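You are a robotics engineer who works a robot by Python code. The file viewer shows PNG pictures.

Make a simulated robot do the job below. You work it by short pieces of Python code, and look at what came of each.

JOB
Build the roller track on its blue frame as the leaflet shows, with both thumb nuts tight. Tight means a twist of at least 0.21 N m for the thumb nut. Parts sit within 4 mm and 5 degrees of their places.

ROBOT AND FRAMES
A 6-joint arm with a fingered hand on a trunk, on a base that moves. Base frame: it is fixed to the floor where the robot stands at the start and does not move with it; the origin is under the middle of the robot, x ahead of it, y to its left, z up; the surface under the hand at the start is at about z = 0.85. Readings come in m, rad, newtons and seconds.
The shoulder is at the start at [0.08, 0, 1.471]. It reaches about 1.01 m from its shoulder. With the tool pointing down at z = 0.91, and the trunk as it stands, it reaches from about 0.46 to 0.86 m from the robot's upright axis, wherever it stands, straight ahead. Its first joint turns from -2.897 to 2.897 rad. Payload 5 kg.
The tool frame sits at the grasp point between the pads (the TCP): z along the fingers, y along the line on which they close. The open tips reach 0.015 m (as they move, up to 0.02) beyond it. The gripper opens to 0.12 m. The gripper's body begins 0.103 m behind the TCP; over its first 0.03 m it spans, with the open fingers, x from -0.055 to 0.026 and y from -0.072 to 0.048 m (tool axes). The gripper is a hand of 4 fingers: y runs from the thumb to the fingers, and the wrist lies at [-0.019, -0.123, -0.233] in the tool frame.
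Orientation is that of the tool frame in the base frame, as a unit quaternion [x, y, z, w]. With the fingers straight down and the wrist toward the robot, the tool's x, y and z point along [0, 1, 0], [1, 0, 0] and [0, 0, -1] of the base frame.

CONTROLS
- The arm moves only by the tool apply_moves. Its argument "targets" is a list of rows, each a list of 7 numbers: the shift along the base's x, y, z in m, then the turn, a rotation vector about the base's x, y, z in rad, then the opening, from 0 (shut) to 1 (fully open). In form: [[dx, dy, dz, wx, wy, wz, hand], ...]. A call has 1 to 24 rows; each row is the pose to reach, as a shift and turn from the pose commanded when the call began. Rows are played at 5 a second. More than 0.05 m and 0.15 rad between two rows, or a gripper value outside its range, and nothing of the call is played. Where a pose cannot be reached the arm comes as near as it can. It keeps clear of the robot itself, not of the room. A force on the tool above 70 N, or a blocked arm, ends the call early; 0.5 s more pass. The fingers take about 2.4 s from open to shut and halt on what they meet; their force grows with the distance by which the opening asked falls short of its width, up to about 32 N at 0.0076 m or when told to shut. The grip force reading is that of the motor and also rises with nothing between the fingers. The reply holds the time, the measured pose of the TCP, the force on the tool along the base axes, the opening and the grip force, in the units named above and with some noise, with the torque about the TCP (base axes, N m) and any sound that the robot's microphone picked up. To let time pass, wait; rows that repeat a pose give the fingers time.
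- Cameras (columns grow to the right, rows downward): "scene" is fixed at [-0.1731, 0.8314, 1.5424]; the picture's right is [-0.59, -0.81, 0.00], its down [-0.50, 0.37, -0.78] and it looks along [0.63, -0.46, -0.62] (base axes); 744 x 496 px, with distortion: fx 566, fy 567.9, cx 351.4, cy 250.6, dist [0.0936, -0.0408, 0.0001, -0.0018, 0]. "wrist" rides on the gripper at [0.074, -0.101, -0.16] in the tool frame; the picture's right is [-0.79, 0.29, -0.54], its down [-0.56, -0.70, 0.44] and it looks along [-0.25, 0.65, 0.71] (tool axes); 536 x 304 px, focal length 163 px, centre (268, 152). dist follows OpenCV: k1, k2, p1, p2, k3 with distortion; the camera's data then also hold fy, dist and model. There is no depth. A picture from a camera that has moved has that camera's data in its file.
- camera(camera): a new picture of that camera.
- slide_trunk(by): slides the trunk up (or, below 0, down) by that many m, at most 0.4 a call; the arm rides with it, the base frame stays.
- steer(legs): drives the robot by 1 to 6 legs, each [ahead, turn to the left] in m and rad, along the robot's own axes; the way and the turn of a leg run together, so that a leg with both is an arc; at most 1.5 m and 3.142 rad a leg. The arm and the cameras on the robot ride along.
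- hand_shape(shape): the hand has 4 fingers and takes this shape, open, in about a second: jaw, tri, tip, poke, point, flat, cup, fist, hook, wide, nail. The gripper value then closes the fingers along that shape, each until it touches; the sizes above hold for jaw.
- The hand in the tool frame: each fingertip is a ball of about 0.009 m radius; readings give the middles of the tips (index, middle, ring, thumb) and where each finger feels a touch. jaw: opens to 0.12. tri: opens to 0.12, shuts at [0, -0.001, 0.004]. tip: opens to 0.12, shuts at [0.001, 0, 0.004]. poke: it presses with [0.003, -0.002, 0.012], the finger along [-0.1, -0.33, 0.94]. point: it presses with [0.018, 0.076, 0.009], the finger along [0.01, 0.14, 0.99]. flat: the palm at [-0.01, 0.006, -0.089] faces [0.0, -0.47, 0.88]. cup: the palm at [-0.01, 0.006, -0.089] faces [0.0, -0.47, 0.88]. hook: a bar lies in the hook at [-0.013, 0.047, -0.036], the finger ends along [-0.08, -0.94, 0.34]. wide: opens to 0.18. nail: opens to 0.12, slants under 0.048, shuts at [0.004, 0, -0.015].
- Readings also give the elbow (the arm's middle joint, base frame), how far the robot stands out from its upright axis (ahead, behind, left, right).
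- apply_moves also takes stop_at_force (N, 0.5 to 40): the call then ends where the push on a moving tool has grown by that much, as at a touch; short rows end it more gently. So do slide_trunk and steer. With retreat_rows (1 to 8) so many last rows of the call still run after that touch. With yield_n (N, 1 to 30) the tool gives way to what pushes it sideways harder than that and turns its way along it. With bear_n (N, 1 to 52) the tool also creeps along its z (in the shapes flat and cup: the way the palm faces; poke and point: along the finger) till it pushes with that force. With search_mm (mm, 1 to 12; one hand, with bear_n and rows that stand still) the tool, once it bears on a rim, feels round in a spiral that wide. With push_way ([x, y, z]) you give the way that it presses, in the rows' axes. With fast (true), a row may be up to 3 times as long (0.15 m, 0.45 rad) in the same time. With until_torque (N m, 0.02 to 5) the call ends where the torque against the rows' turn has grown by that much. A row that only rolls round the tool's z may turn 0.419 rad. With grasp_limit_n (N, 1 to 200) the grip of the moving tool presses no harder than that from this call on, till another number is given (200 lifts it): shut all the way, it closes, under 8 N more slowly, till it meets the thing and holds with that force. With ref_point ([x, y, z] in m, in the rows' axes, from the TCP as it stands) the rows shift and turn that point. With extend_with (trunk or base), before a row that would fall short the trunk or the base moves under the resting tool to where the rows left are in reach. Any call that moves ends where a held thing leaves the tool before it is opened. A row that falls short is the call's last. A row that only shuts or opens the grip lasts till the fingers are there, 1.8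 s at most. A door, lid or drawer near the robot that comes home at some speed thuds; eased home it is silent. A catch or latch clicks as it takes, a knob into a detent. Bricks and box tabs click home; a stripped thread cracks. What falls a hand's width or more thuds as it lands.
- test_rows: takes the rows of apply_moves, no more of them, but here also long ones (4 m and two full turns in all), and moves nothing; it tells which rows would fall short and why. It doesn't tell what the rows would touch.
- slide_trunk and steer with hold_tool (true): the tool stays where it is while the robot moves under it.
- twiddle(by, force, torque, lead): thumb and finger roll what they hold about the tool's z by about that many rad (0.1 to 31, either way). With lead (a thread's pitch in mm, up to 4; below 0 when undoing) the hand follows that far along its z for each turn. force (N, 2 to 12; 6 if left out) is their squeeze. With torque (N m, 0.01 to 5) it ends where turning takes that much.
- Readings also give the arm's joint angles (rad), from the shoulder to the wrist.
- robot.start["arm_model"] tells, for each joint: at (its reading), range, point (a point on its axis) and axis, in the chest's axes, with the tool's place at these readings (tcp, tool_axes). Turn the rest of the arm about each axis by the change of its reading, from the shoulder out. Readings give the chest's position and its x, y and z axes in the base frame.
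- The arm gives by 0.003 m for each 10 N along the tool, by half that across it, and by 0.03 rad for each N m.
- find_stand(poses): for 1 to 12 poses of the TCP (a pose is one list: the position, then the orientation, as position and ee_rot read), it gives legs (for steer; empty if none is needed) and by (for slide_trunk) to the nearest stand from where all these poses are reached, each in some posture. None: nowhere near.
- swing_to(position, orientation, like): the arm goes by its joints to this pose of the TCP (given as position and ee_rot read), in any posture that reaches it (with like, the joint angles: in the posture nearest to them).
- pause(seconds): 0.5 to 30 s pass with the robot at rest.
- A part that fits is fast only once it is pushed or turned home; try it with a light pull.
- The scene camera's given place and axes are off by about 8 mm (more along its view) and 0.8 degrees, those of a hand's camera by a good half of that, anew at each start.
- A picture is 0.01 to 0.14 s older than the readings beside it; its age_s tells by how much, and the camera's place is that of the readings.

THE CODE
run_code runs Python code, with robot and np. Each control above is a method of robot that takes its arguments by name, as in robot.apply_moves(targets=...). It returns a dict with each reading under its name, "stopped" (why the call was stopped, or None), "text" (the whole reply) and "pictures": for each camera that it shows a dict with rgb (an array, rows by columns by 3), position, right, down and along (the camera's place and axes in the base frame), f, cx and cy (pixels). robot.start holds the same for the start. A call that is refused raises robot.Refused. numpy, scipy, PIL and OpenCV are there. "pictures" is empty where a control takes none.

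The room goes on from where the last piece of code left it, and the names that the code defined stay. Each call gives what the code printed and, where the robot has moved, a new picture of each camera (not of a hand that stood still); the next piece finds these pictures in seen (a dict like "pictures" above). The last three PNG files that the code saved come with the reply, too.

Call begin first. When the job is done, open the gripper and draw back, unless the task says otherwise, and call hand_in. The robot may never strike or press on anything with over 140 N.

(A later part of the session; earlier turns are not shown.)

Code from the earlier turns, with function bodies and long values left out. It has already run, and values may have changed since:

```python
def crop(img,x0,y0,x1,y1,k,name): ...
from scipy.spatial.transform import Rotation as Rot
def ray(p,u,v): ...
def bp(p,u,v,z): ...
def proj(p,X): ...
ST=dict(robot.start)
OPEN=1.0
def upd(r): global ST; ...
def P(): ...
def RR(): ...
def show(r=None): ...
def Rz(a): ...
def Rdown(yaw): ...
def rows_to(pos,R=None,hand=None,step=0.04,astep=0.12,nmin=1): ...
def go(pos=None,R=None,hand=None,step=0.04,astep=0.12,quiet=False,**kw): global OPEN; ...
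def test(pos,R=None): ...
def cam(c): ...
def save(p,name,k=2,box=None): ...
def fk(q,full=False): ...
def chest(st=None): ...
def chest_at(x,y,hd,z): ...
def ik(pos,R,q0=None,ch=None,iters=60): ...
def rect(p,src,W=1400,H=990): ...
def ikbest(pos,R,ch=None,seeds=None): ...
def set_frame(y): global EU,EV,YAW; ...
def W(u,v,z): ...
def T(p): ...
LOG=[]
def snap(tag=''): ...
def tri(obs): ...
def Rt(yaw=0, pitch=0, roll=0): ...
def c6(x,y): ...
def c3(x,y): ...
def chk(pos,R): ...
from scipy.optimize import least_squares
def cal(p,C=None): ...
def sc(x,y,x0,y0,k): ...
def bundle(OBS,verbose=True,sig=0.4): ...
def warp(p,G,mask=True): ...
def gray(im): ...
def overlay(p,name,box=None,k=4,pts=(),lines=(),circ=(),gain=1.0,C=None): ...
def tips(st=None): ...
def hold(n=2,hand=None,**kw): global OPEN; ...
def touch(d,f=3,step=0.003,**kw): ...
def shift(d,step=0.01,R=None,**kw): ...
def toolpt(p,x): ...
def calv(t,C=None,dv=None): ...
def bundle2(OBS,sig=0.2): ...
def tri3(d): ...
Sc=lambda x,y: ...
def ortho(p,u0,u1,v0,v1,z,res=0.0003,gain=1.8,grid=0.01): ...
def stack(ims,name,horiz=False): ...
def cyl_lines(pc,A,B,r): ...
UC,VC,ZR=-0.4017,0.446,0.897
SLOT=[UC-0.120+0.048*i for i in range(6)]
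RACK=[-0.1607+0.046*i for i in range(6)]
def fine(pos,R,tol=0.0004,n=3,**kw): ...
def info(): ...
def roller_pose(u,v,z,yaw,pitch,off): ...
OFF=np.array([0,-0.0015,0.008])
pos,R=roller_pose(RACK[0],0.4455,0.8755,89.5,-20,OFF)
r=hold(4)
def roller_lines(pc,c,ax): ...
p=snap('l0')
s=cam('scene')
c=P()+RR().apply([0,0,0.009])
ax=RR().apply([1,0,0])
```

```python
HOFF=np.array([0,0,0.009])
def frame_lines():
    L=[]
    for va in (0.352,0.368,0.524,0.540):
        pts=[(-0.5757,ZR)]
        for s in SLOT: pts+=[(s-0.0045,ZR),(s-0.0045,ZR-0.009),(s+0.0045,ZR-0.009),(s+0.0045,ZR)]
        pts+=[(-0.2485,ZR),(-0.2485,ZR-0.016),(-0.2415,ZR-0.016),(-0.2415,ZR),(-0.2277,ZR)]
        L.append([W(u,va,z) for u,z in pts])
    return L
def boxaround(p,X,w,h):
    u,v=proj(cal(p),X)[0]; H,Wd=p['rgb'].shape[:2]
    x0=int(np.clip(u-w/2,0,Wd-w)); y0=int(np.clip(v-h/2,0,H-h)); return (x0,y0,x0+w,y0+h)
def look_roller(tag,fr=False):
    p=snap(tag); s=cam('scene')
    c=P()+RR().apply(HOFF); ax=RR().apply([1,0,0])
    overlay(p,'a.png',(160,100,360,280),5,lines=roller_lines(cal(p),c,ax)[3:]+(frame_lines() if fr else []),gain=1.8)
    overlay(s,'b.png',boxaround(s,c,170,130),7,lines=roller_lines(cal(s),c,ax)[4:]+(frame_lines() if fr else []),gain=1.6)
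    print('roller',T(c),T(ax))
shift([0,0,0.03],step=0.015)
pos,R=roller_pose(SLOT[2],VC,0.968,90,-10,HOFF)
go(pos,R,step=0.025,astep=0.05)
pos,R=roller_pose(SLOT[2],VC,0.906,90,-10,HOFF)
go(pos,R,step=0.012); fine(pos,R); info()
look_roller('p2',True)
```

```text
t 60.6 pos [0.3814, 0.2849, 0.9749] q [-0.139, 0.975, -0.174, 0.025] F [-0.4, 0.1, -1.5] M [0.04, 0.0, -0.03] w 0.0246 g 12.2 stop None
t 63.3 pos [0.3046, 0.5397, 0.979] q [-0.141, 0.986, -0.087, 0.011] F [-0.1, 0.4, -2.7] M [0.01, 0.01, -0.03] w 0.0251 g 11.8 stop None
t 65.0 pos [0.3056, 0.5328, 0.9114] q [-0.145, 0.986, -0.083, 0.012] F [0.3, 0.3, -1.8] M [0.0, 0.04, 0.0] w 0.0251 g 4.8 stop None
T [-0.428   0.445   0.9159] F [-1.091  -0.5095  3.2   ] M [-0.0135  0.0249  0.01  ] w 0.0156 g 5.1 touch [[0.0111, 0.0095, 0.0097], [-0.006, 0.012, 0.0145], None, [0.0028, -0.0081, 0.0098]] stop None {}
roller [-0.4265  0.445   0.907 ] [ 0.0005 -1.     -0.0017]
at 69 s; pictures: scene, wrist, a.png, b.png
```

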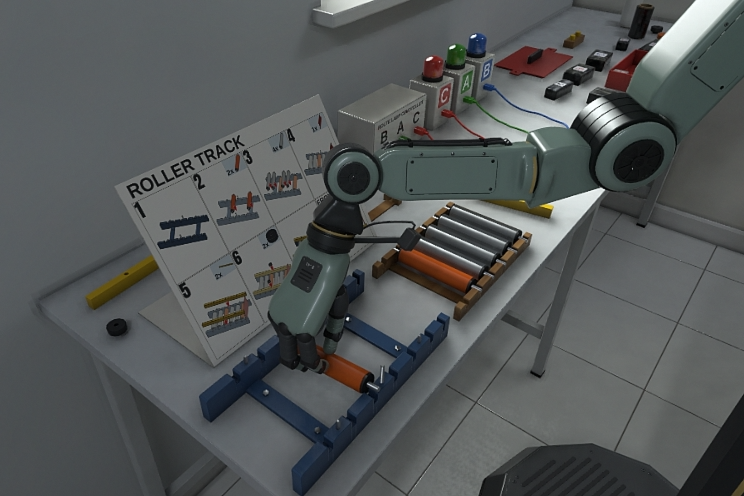

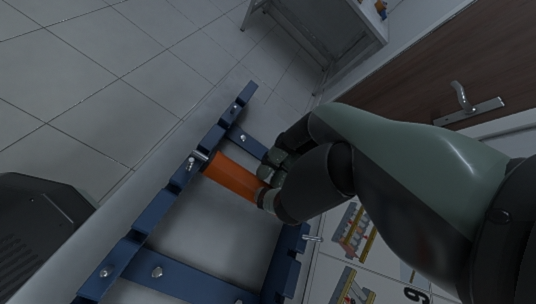

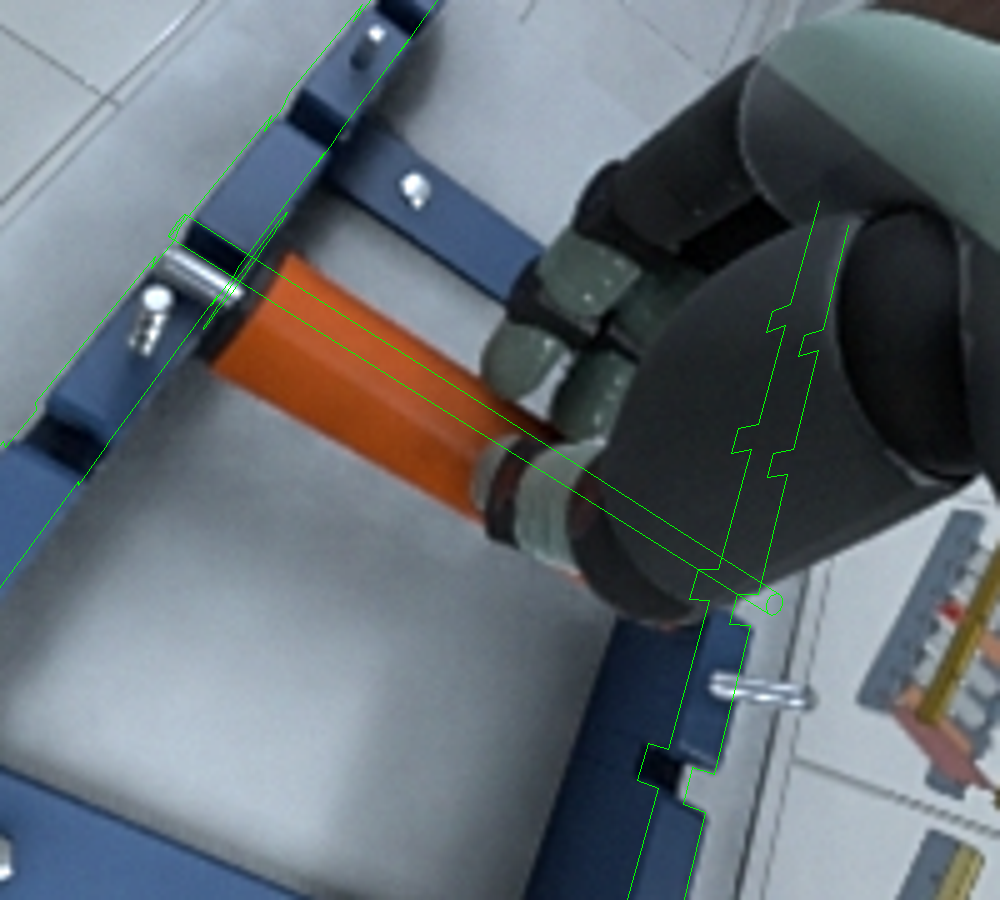

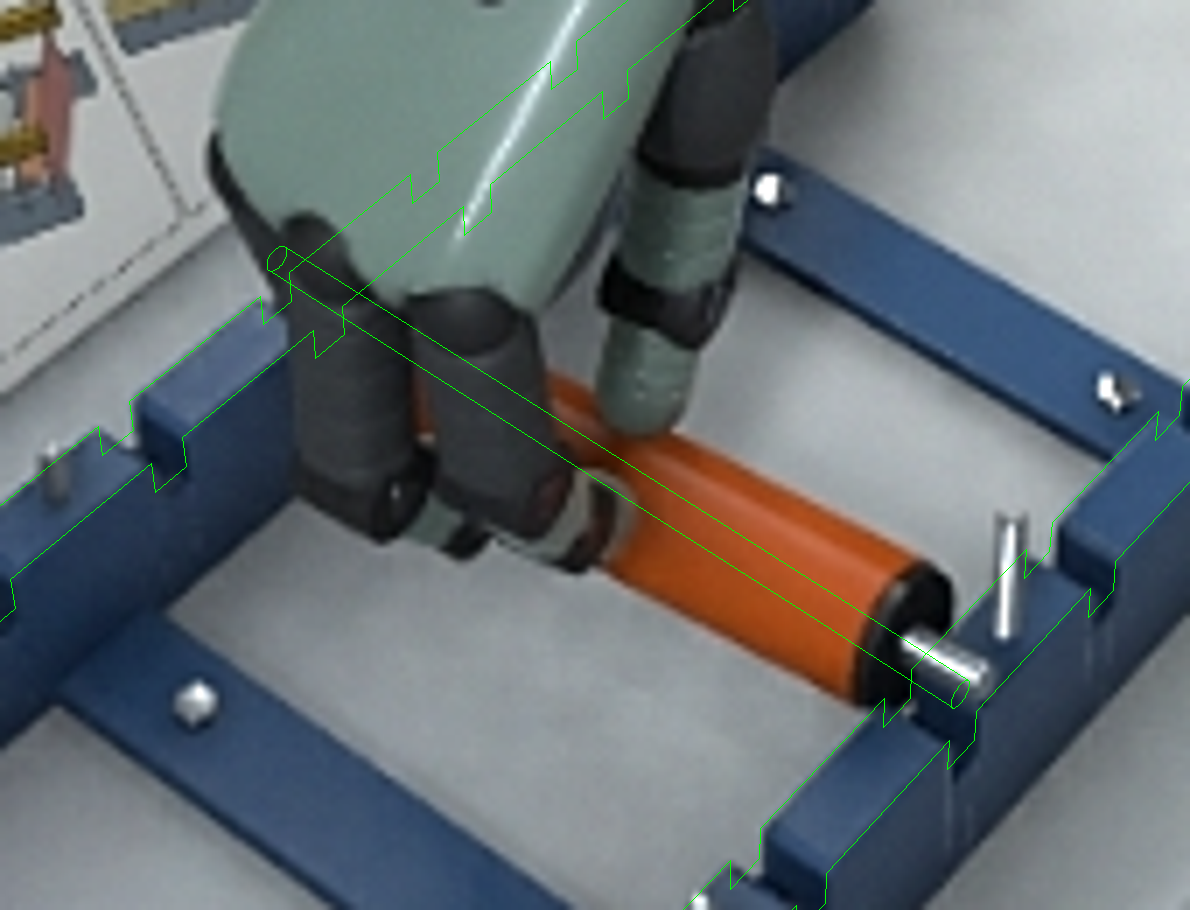

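```python
p=LOG[-1]; s=cam('scene'); c=P()+RR().apply(HOFF); bx=boxaround(s,c,170,130); print(bx)
pw=cal(p); ps=cal(s)
Wc=lambda x,y: sc(x,y,160,100,5); Sx=lambda x,y: sc(x,y,bx[0],bx[1],7)
def linedist(pc,uv,A,ax):
    o,d=ray(pc,*uv); n=np.cross(d,ax); return abs((A-o)@n)/np.linalg.norm(n)
def fit_roller(edges,ends,c0):
    def res(x):
        c=W(*x[:3]); ax=W(x[3],-1,x[4]); ax/=np.linalg.norm(ax)
        out=[(linedist(pc,uv,c,ax)-0.016)/0.0004 for pc,uv in edges]
        for pc,uv,sg in ends: out+=list((proj(pc,c+sg*0.0925*ax)[0]-uv)/0.4)
        return out
    s_=least_squares(res,np.r_[c0,0,0],x_scale=0.01); x=s_.x
    c=W(*x[:3]); ax=W(x[3],-1,x[4]); ax/=np.linalg.norm(ax)
    print('near end',T(c+0.0925*ax),'far end',T(c-0.0925*ax),'res',np.round(s_.fun,1)); return c,ax
c,ax=fit_roller([(pw,Wc(288,255)),(pw,Wc(480,388)),(pw,Wc(212,370)),(pw,Wc(470,515)),(pw,Wc(578,580)),(ps,Sx(610,570)),(ps,Sx(855,702)),(ps,Sx(560,372)),(ps,Sx(918,560))],[(pw,Wc(165,262),1),(ps,Sx(982,679),1)],[-0.42,0.445,0.9])
overlay(p,'a.png',(160,100,360,280),5,lines=roller_lines(pw,c,ax),gain=1.8)
overlay(s,'b.png',bx,7,lines=roller_lines(ps,c,ax),gain=1.6)
print(T(tips()))
```

```text
(238, 292, 408, 422)
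near end [-0.4191  0.3543  0.9033] far end [-0.4263  0.5387  0.89  ] res [-0.2 -5.7 -2.9 -3.3 -1.1 -2.  -2.5 -0.6 -2.5 -1.7 -0.6 -2.6 -0.6]
[[-0.442   0.4342  0.9101]
 [-0.4436  0.457   0.9088]
 [-0.4328  0.4777  0.9869]
 [-0.415   0.4436  0.9156]]
at 69 s; pictures: a.png, b.png
```

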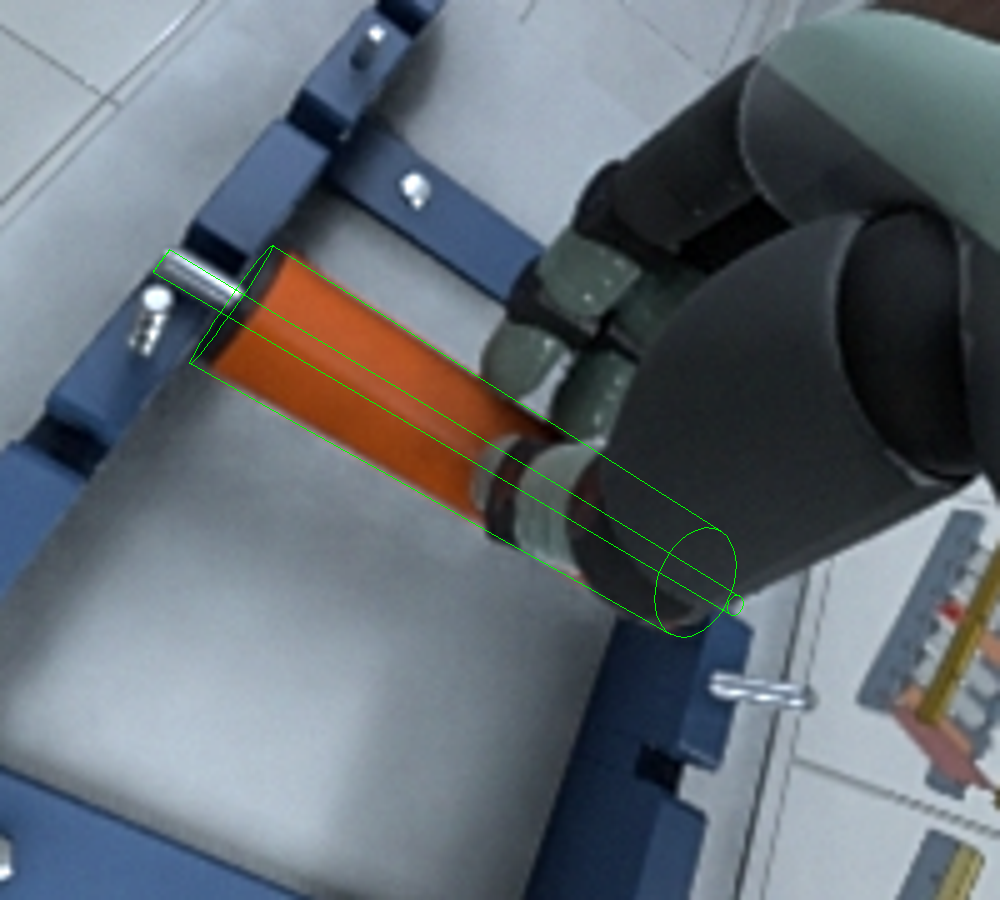

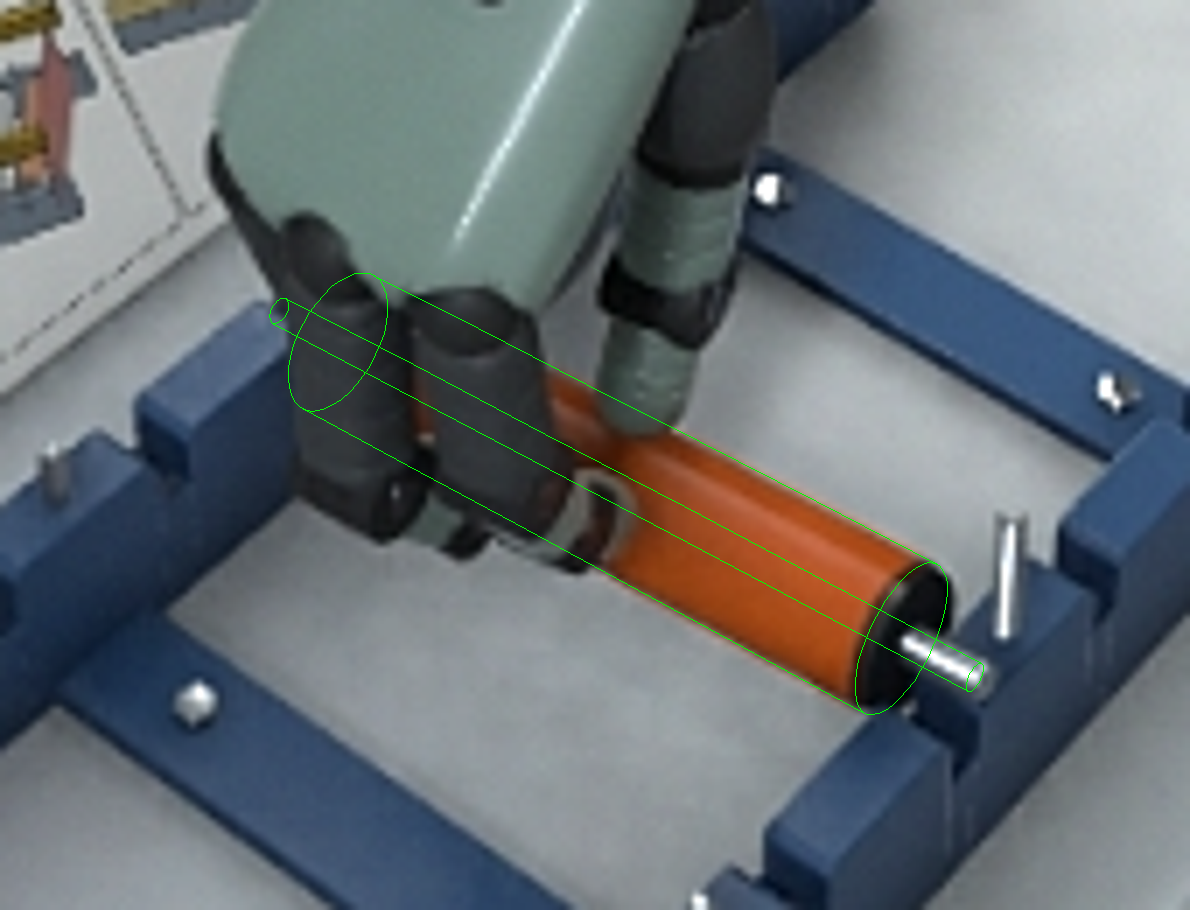

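```python
CMD={'p':P().copy(),'R':RR()}
def sync():
    CMD['p']=P().copy(); CMD['R']=RR()
def play(rows,**kw):
    r=upd(robot.apply_moves(targets=[[float(x) for x in row] for row in rows],**kw))
    short='out of reach' in r['text']
    if r['stopped'] or short or any(k in kw for k in ('bear_n','yield_n','extend_with')):
        if r['stopped'] or short: print('  !!',r['stopped'] or [l for l in r['text'].split('\n') if 'out of reach' in l])
        sync()
    else:
        CMD['p']=CMD['p']+np.array(rows[-1][:3]); CMD['R']=Rot.from_rotvec(rows[-1][3:6])*CMD['R']
    for l in r['text'].split('\n'):
        if any(w in l for w in ('sound','thud','click','crack','heard','microphone')): print('  SOUND:',l)
    r['short']=short
    return r
def go(pos=None,R=None,hand=None,step=0.04,astep=0.1,quiet=False,settle=2,**kw):
    global OPEN
    if hand is not None: OPEN=hand
    p0=CMD['p'].copy(); R0=CMD['R']
    pos=p0 if pos is None else np.array(pos,float); R=R0 if R is None else R
    d=pos-p0; w=(R*R0.inv()).as_rotvec()
    n=int(max(1,np.ceil(1.5*max(np.linalg.norm(d)/step,np.linalg.norm(w)/astep))))
    ts=[(lambda t:3*t*t-2*t**3)((i+1)/n) for i in range(n)]+[1.0]*settle
    for k in range(0,len(ts),24):
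        rows=[list(p0+d*t-CMD['p'])+list((Rot.from_rotvec(w*t)*R0*CMD['R'].inv()).as_rotvec())+[OPEN] for t in ts[k:k+24]]
        r=play(rows,**kw)
        if r['stopped'] or r['short']: break
    if not quiet: info()
    return r
def shift(d,step=0.01,R=None,**kw): return go(CMD['p']+np.array(d,float),R,step=step,**kw)
def hold(n=2,hand=None,**kw):
    global OPEN
    if hand is not None: OPEN=hand
    return play([[0,0,0,0,0,0,OPEN]]*n,**kw)
def touch(d,f=3,step=0.003,**kw):
    d=np.array(d,float); n=int(min(24,max(1,np.ceil(np.linalg.norm(d)/step))))
    return play([list(d*(i+1)/n)+[0,0,0,OPEN] for i in range(n)],stop_at_force=f,**kw)
def fine(pos,R,tol=0.0004,n=3,**kw):
    for i in range(n):
        hold(2); a=P(); Ra=RR(); hold(1); sync_p=(a+P())/2
        e=np.array(pos)-sync_p; w=(R*RR().inv()).as_rotvec()
        if np.linalg.norm(e)<tol and np.linalg.norm(w)<0.004: break
        play([list(e)+list(w)+[OPEN]]*2,**kw)
    CMD['p']=np.array(pos,float); CMD['R']=R
    return np.array(pos)-P()
shift(W(-0.004,0,0),step=0.0015)
look_roller('p2b',False)
```

```text
!! stopped in row 5: the held thing left the tool; the commanded pose is now the measured one
T [-0.4314  0.4456  0.9147] F [-0.0387  0.2202  0.    ] M [-0.0057 -0.0192 -0.03  ] w 0.0127 g 6.1 touch None stop stopped in row 5: the held thing left the tool; the commanded pose is now the measured one {}
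roller [-0.4299  0.4456  0.9058] [ 0.0022 -1.      0.0007]
at 71 s; pictures: scene, wrist, a.png, b.png
```

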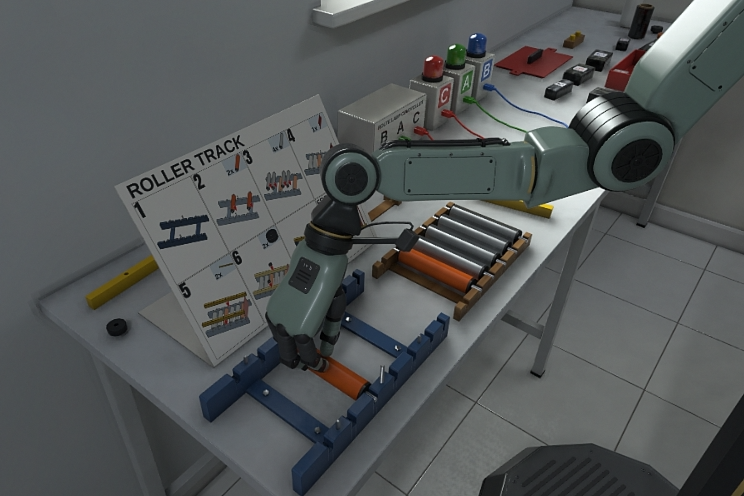

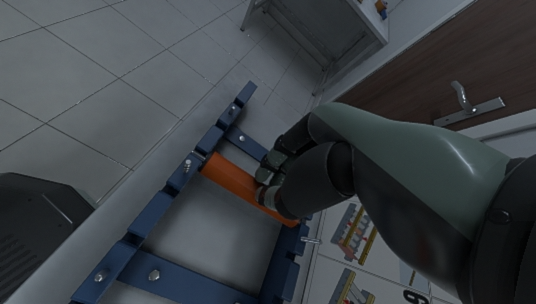

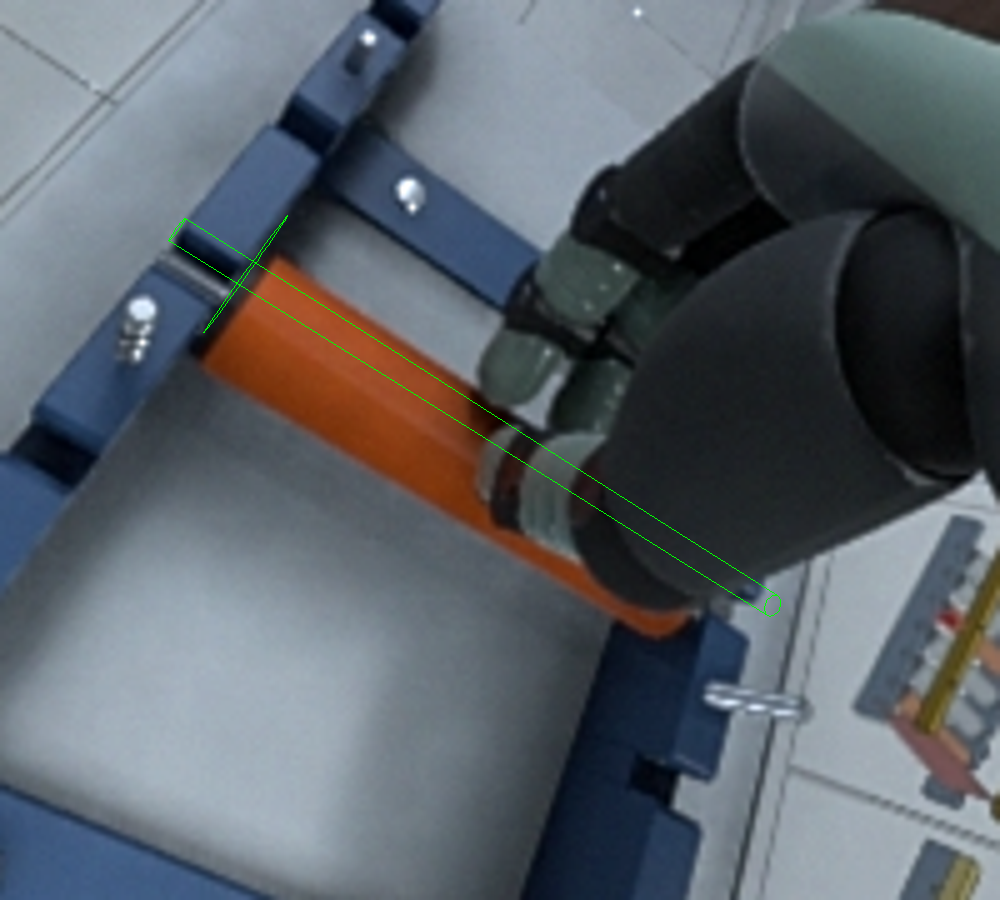

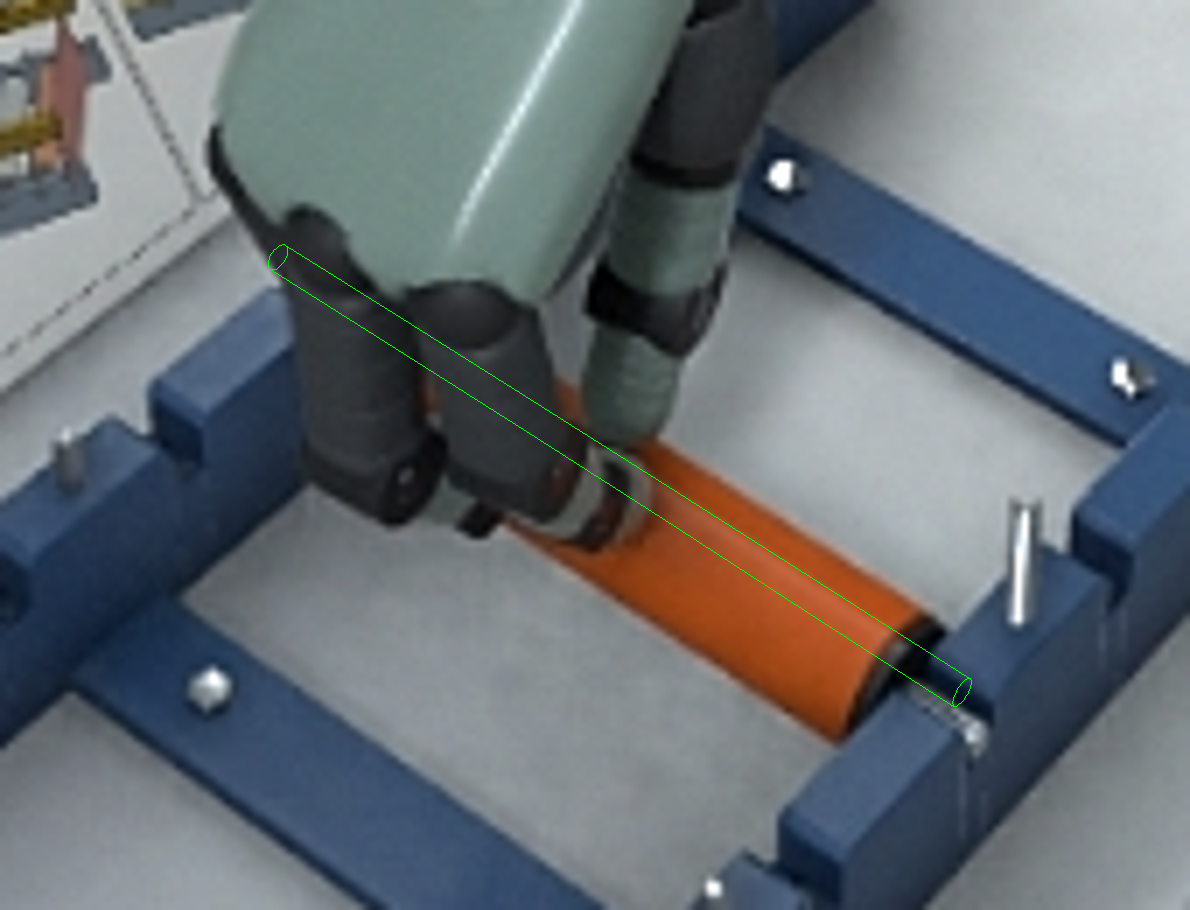

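```python
def roller_lines(pc,c,ax):
    return cyl_lines(pc,c-0.075*ax,c+0.075*ax,0.015)+cyl_lines(pc,c-0.0925*ax,c+0.0925*ax,0.003)
hold(1,0.27); shift([0,0,0.06],step=0.02,quiet=True)
def pick_roller(i,pitch=-15,off=(0,-0.002,0.0045),zup=0.965):
    global HOFF
    pos,R=roller_pose(RACK[i],0.4455,0.8755,89.5,pitch,np.array(off))
    go(np.r_[pos[:2],zup],R,hand=0.27,quiet=True)
    go(pos+[0,0,0.028],R,step=0.02,quiet=True); print('err',T(fine(pos+[0,0,0.028],R)))
    r=touch(pos-CMD['p'],3,0.003); info(); print('left',T(pos-P()))
    hold(1,0.0,grasp_limit_n=14); hold(3); info(); print(ST['fingertips'])
    HOFF=RR().inv().apply(W(RACK[i],0.4455,0.8755)-P()); print('HOFF',HOFF)
pick_roller(1)
shift([0,0,0.012],step=0.004); shift([0,0,0.06],step=0.02)
HOFF[1]=0
look_roller('l1')
```

```text
err [ 0.0011 -0.     -0.0007]
T [-0.1205  0.4443  0.8795] F [-0.3631 -0.5179  0.1   ] M [ 0.0057  0.0192 -0.01  ] w 0.0335 g 0.0 touch [None, None, None, [-0.0001, -0.0189, 0.0063]] stop None {}
left [ 0.0027  0.0012 -0.0002]
T [-0.1207  0.4445  0.8798] F [-0.1229  0.1827  0.63  ] M [ 0.0067 -0.0124 -0.04  ] w 0.0261 g 13.7 touch [[0.0109, 0.0119, 0.0056], [-0.0111, 0.0129, 0.0051], None, [-0.0004, -0.0189, 0.0043]] stop None {}
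[[0.0111, 0.0204, 0.0048], [-0.0113, 0.0199, 0.0038], [-0.0329, -0.0061, -0.0775], [0.0001, -0.0254, 0.003]]
HOFF [-0.001  -0.0047  0.0057]
T [-0.1193  0.4459  0.8907] F [ 0.1311  0.0548 -2.12  ] M [0. 0. 0.] w 0.0247 g 14.2 touch [[0.0116, 0.014, 0.0068], [-0.0116, 0.0138, 0.0067], None, [0.0008, -0.0171, 0.0056]] stop None {}
T [-0.118   0.4457  0.9525] F [-0.2162 -0.1651 -1.56  ] M [0.0249 0.0135 0.01  ] w 0.0247 g 14.0 touch [[0.0109, 0.0138, 0.0071], [-0.0114, 0.014, 0.0063], None, [0.0009, -0.0171, 0.0054]] stop None {}
roller [-0.1165  0.4467  0.947 ] [-0.0066 -1.      0.0008]
at 90 s; pictures: scene, wrist, a.png, b.png
```

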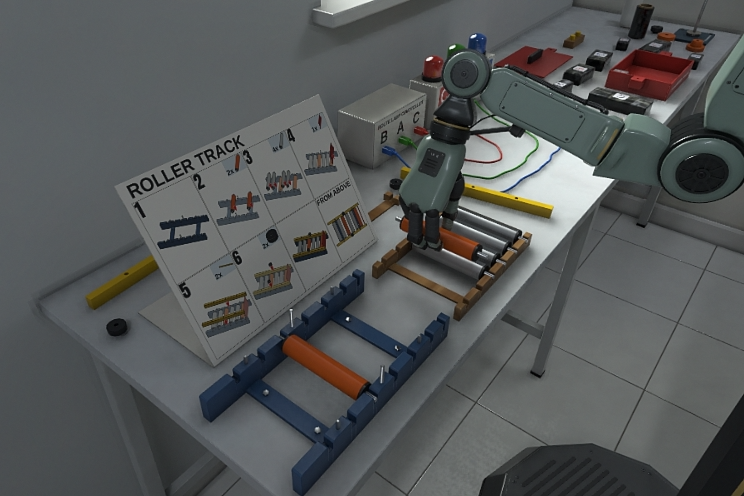

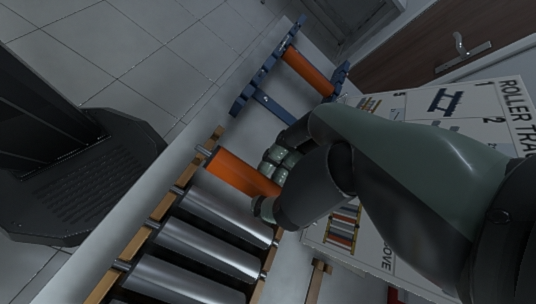

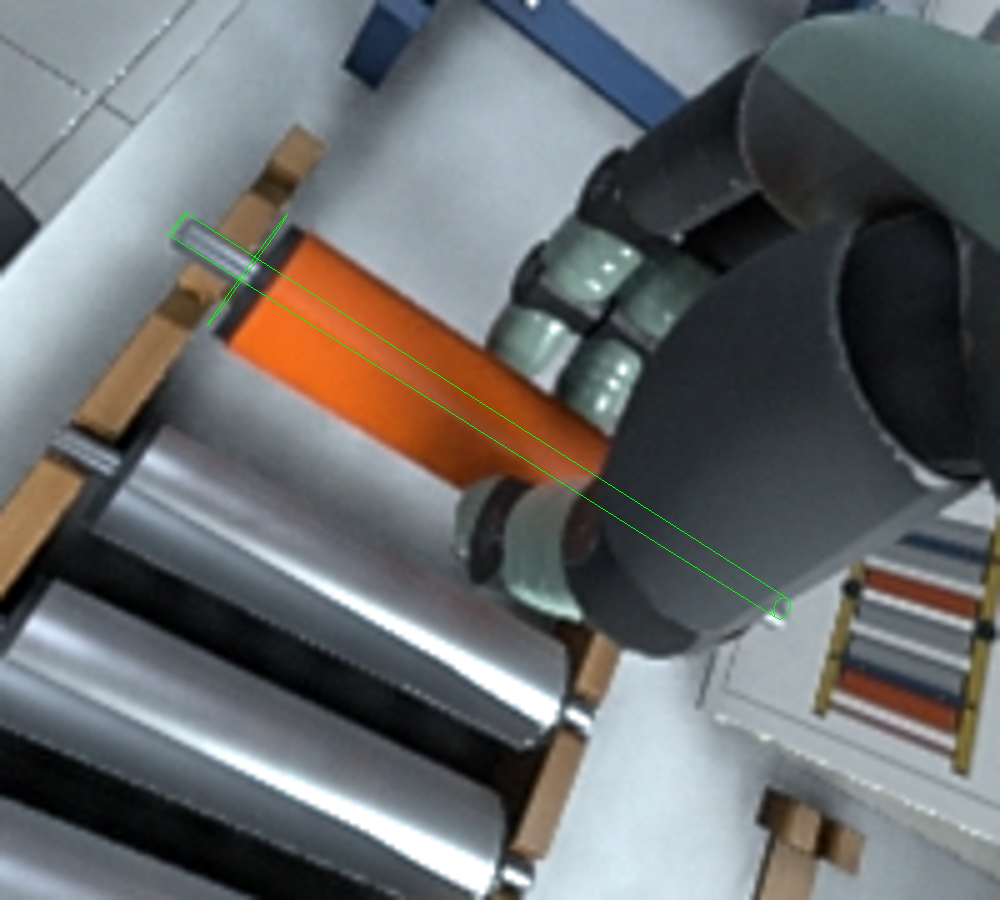

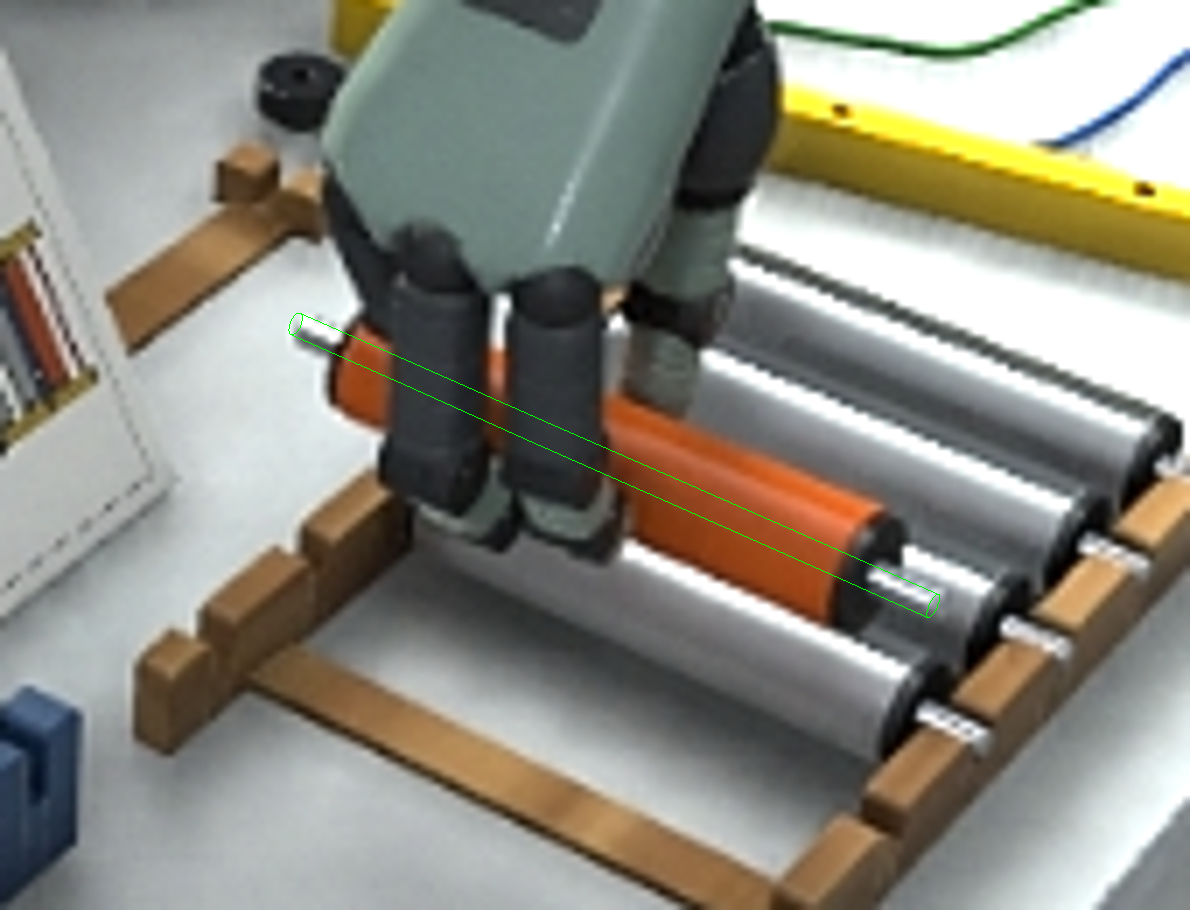

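```python
def held_off():
    t=ST.get('touch'); 
    yf=np.mean([x[1] for x in t[:2] if x is not None]); yt=t[3][1]
    return np.array([HOFF[0],(yf+yt)/2,0.0085])
def approach(pos,R,n=2):
    # re-base the command on the measured pose, keeping the last motion's direction
    for i in range(n):
        hold(3); e=np.array(pos)-P(); w=(R*RR().inv()).as_rotvec()
        if np.linalg.norm(e[:2])<0.0005 and np.linalg.norm(w)<0.005: break
        play([list(0.8*e)+list(0.8*w)+[OPEN]]*3)
    hold(2); sync()
def over_slot(k,pitch=-10,z=0.908):
    global HOFF
    HOFF=held_off(); print('HOFF',HOFF)
    pos,R=roller_pose(SLOT[k],VC,0.962,90,pitch,HOFF)
    go(pos,R,step=0.035,astep=0.06,quiet=True)
    pos,R=roller_pose(SLOT[k],VC,z+0.012,90,pitch,HOFF)
    go(pos,R,step=0.015,quiet=True); hold(2); sync()
    pos,R=roller_pose(SLOT[k],VC,z,90,pitch,HOFF)
    go(pos,R,step=0.006,quiet=True); approach(pos,R); info()
over_slot(5)
look_roller('p5',True)
```

```text
HOFF [-0.001  -0.0016  0.0085]
T [-0.2845  0.4438  0.916 ] F [ 0.134   0.0644 -1.88  ] M [-0.0124 -0.0067 -0.02  ] w 0.0247 g 14.0 touch [[0.0114, 0.0132, 0.007], [-0.0107, 0.0135, 0.007], None, [0.0017, -0.017, 0.0049]] stop None {}
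roller [-0.2814  0.4448  0.9079] [ 0.0001 -1.      0.0028]
at 98 s; pictures: scene, wrist, a.png, b.png
```

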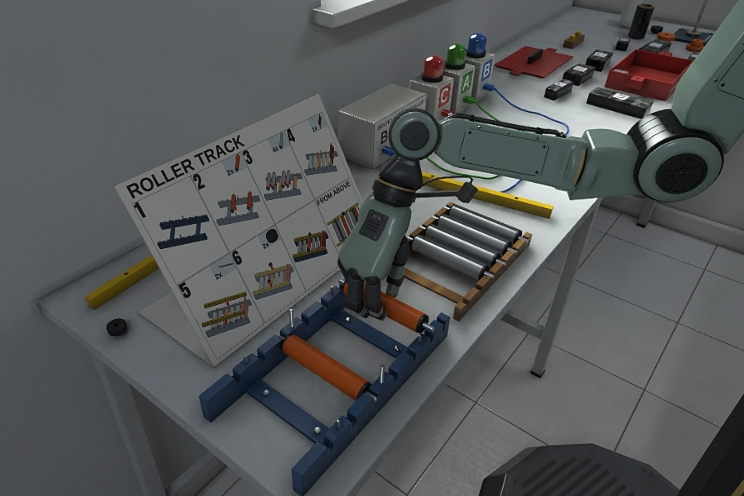

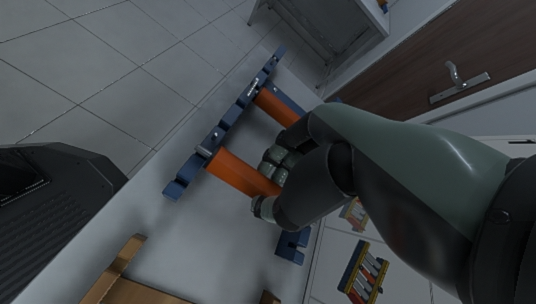

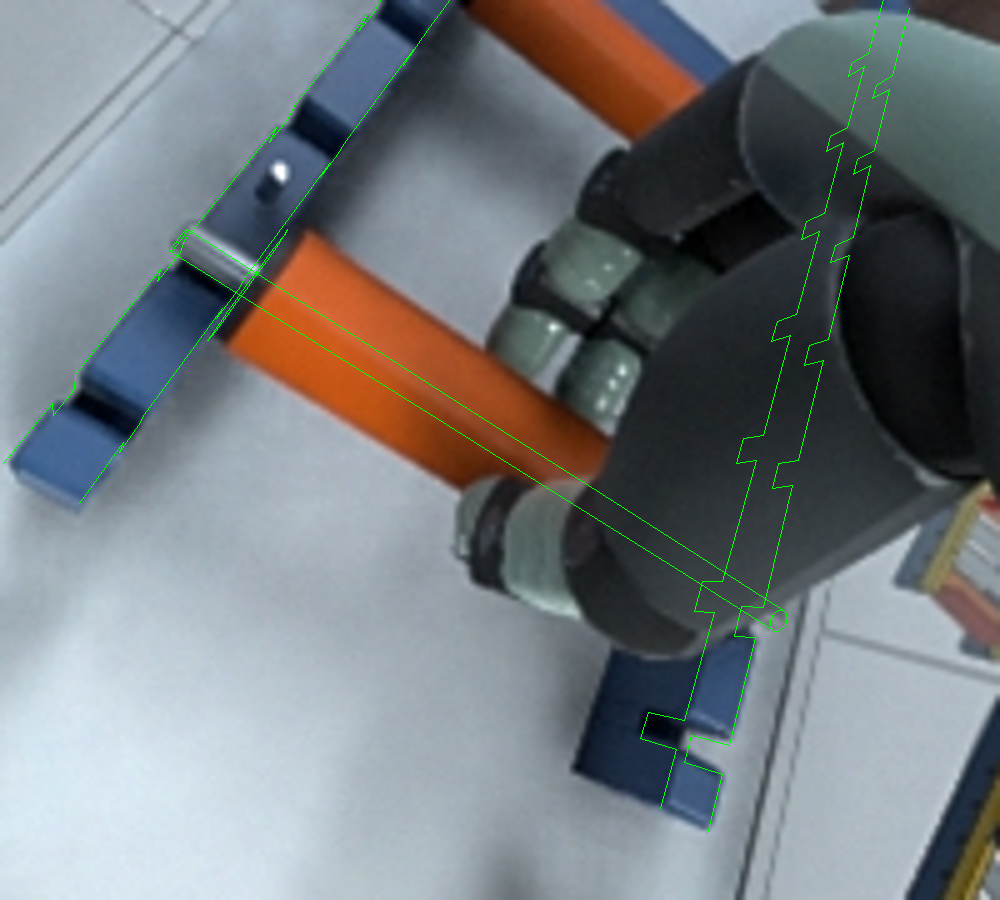

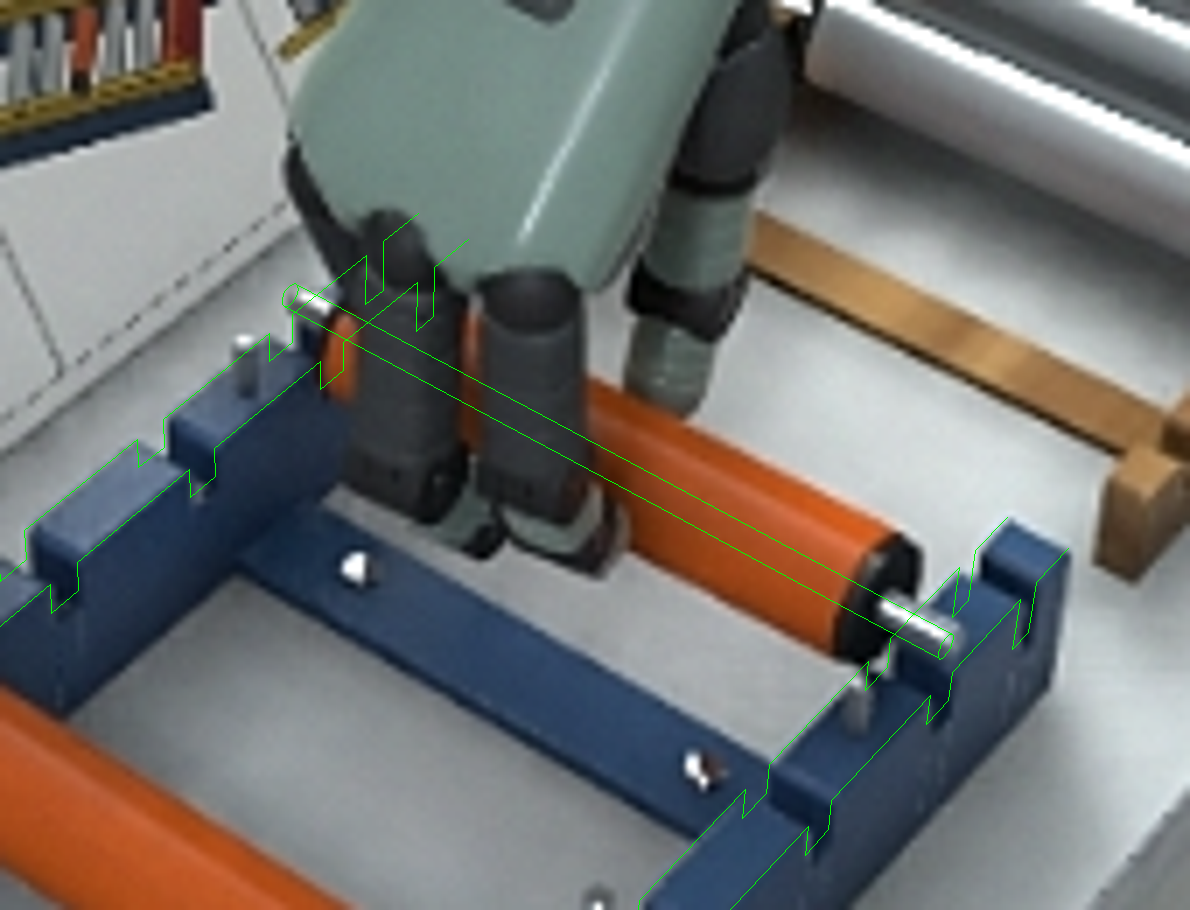

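```python
def lower_roller(dv=0.0,du=0.0,dz=-0.019):
    r=touch(W(du,dv,dz),3,0.002); hold(3); info(); c=T(P()+RR().apply(HOFF)); print('roller',c); return c
c=lower_roller(0.001)
if c[2]<0.894:
    hold(1,0.29); hold(2); info(); shift([0,0,0.07],step=0.02)
p=snap('rel5'); s=cam('scene'); overlay(s,'b.png',(260,270,460,430),6,gain=1.6)
```

```text
!! stopped in row 10: the force on the tool changed by as much as was asked; the commanded pose now lies on the row's line, as far along as the tool got
T [-0.2855  0.4456  0.901 ] F [-0.7703 -0.4486 -2.7   ] M [ 0.0173 -0.0469 -0.03  ] w 0.0243 g 14.0 touch [[0.0127, 0.014, 0.0072], [-0.0107, 0.0143, 0.007], None, [0.0002, -0.0155, 0.0048]] stop None {}
roller [-0.2825  0.4466  0.8929]
T [-0.2846  0.4462  0.9028] F [0.0894 0.3699 0.06  ] M [ 0.0096 -0.0029  0.01  ] w 0.0356 g 0.0 touch None stop None {}
T [-0.2855  0.4454  0.9707] F [-0.2836 -0.5311  0.46  ] M [0.   0.   0.04] w 0.0356 g 0.0 touch None stop None {}
at 105 s; pictures: scene, wrist, b.png
```

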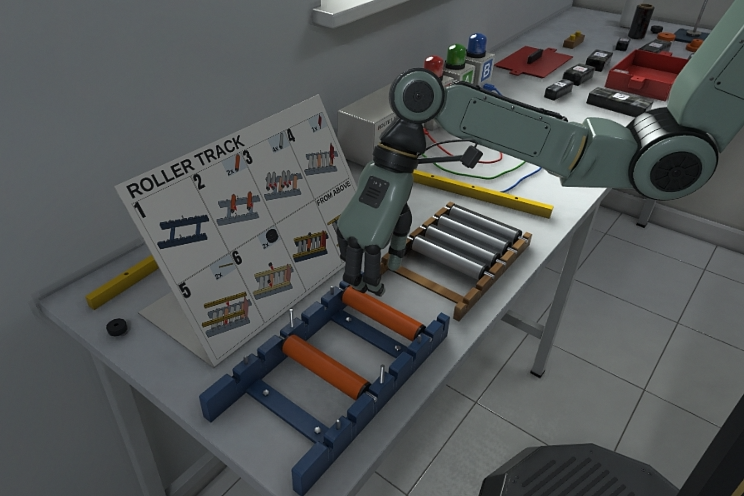

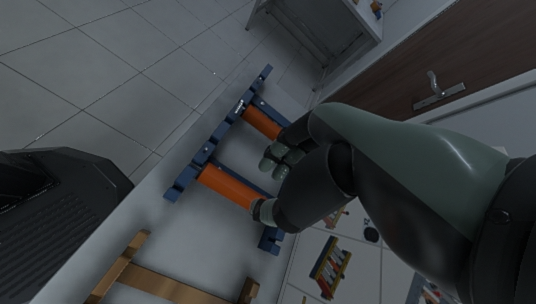

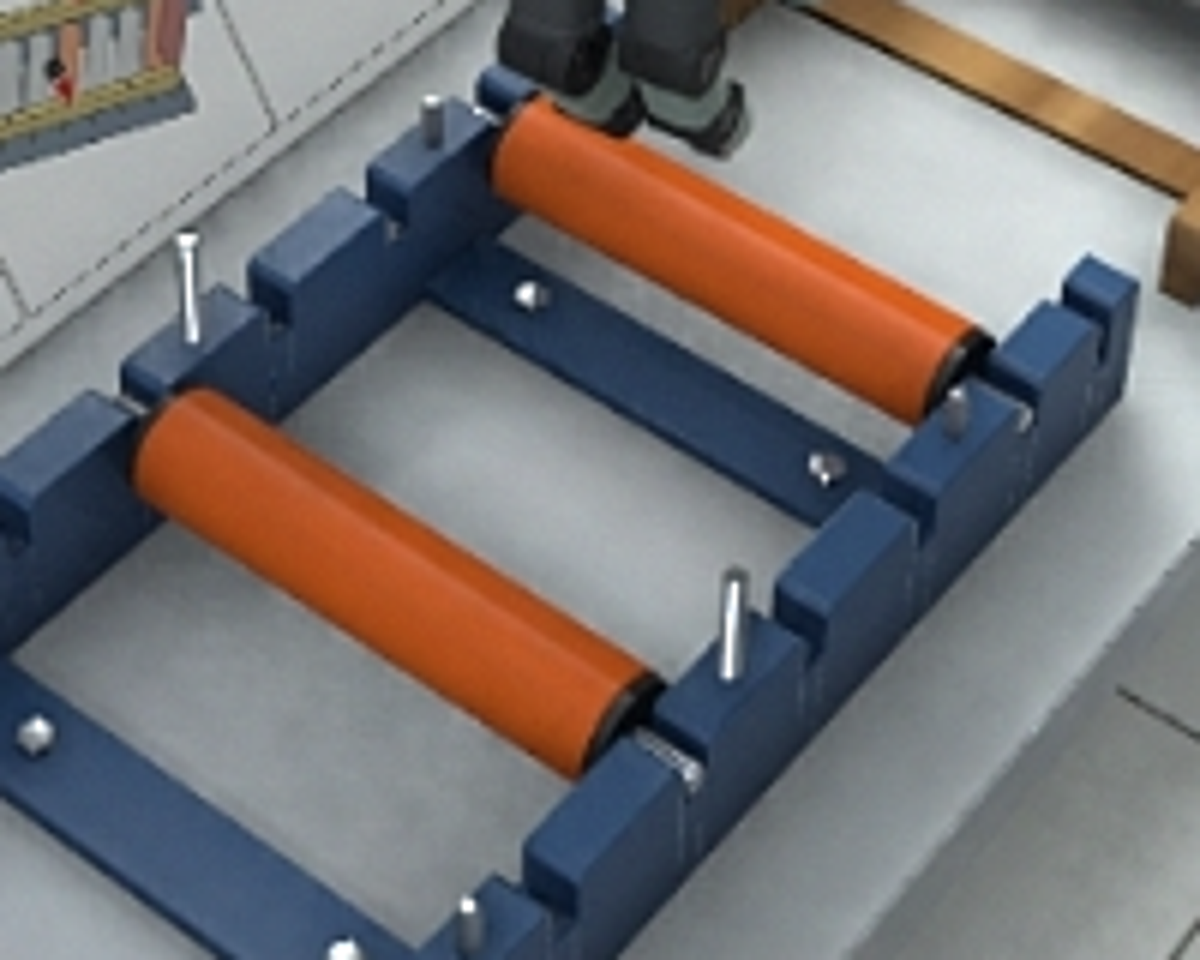

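```python
def pick_roller(i,pitch=-15,off=(0,-0.002,0.004),zup=0.955):
    global HOFF
    pos,R=roller_pose(RACK[i],0.4455,0.8755,89.5,pitch,np.array(off))
    go(np.r_[pos[:2],zup],R,hand=0.27,quiet=True)
    go(pos+[0,0,0.04],R,step=0.02,quiet=True); hold(2); sync()
    go(pos+[0,0,0.027],R,step=0.007,quiet=True); approach(pos+[0,0,0.027],R)
    r=touch(pos-CMD['p'],3,0.003); info(); print('left',T(pos-P()))
    if abs((pos-P())[2])>0.003: return False
    hold(1,0.0,grasp_limit_n=14); hold(3); info()
    HOFF=RR().inv().apply(W(RACK[i],0.4455,0.8755)-P()); print('HOFF',HOFF)
    r=shift([0,0,0.012],step=0.004,quiet=True)
    if r['stopped']: return False
    r=shift([0,0,0.05],step=0.02)
    return not r['stopped']
if pick_roller(2):
    over_slot(4,-15); look_roller('p4',True)
```

```text
T [-0.0719  0.4466  0.8821] F [-1.7904 -0.4054  1.8   ] M [-0.0316 -0.001  -0.04  ] w 0.0307 g 0.0 touch [None, None, None, [0.0036, -0.0317, 0.0108]] stop None {}
left [ 0.0003 -0.001  -0.0033]
at 116 s; pictures: scene, wrist
```

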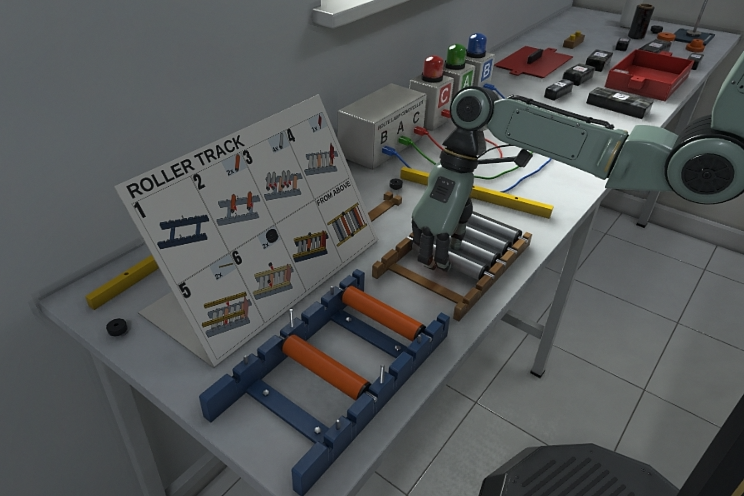

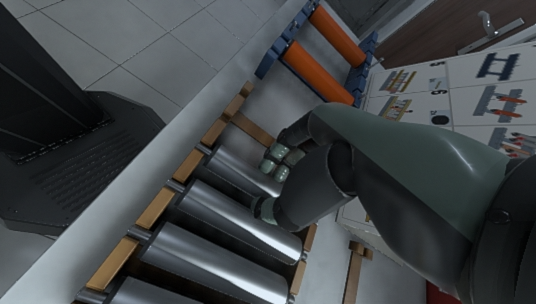

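```python
def grip_lift(i):
    global HOFF
    hold(1,0.0,grasp_limit_n=14); hold(3); info()
    HOFF=RR().inv().apply(W(RACK[i],0.4455,0.8755)-P()); print('HOFF',HOFF)
    r=shift([0,0,0.012],step=0.004,quiet=True)
    if r['stopped']: return False
    r=shift([0,0,0.05],step=0.02)
    return not r['stopped']
shift(W(-0.0025,0,0),step=0.002); print(T(P()))
if P()[2]<0.881 and grip_lift(2):
    over_slot(4,-15); look_roller('p4',True)
```

```text
T [-0.0741  0.4465  0.8813] F [-0.2518 -0.0397  0.56  ] M [-0.0153 -0.0163  0.02  ] w 0.0302 g 0.0 touch None stop None {}
[-0.0741  0.4465  0.8813]
at 117 s; pictures: scene, wrist
```

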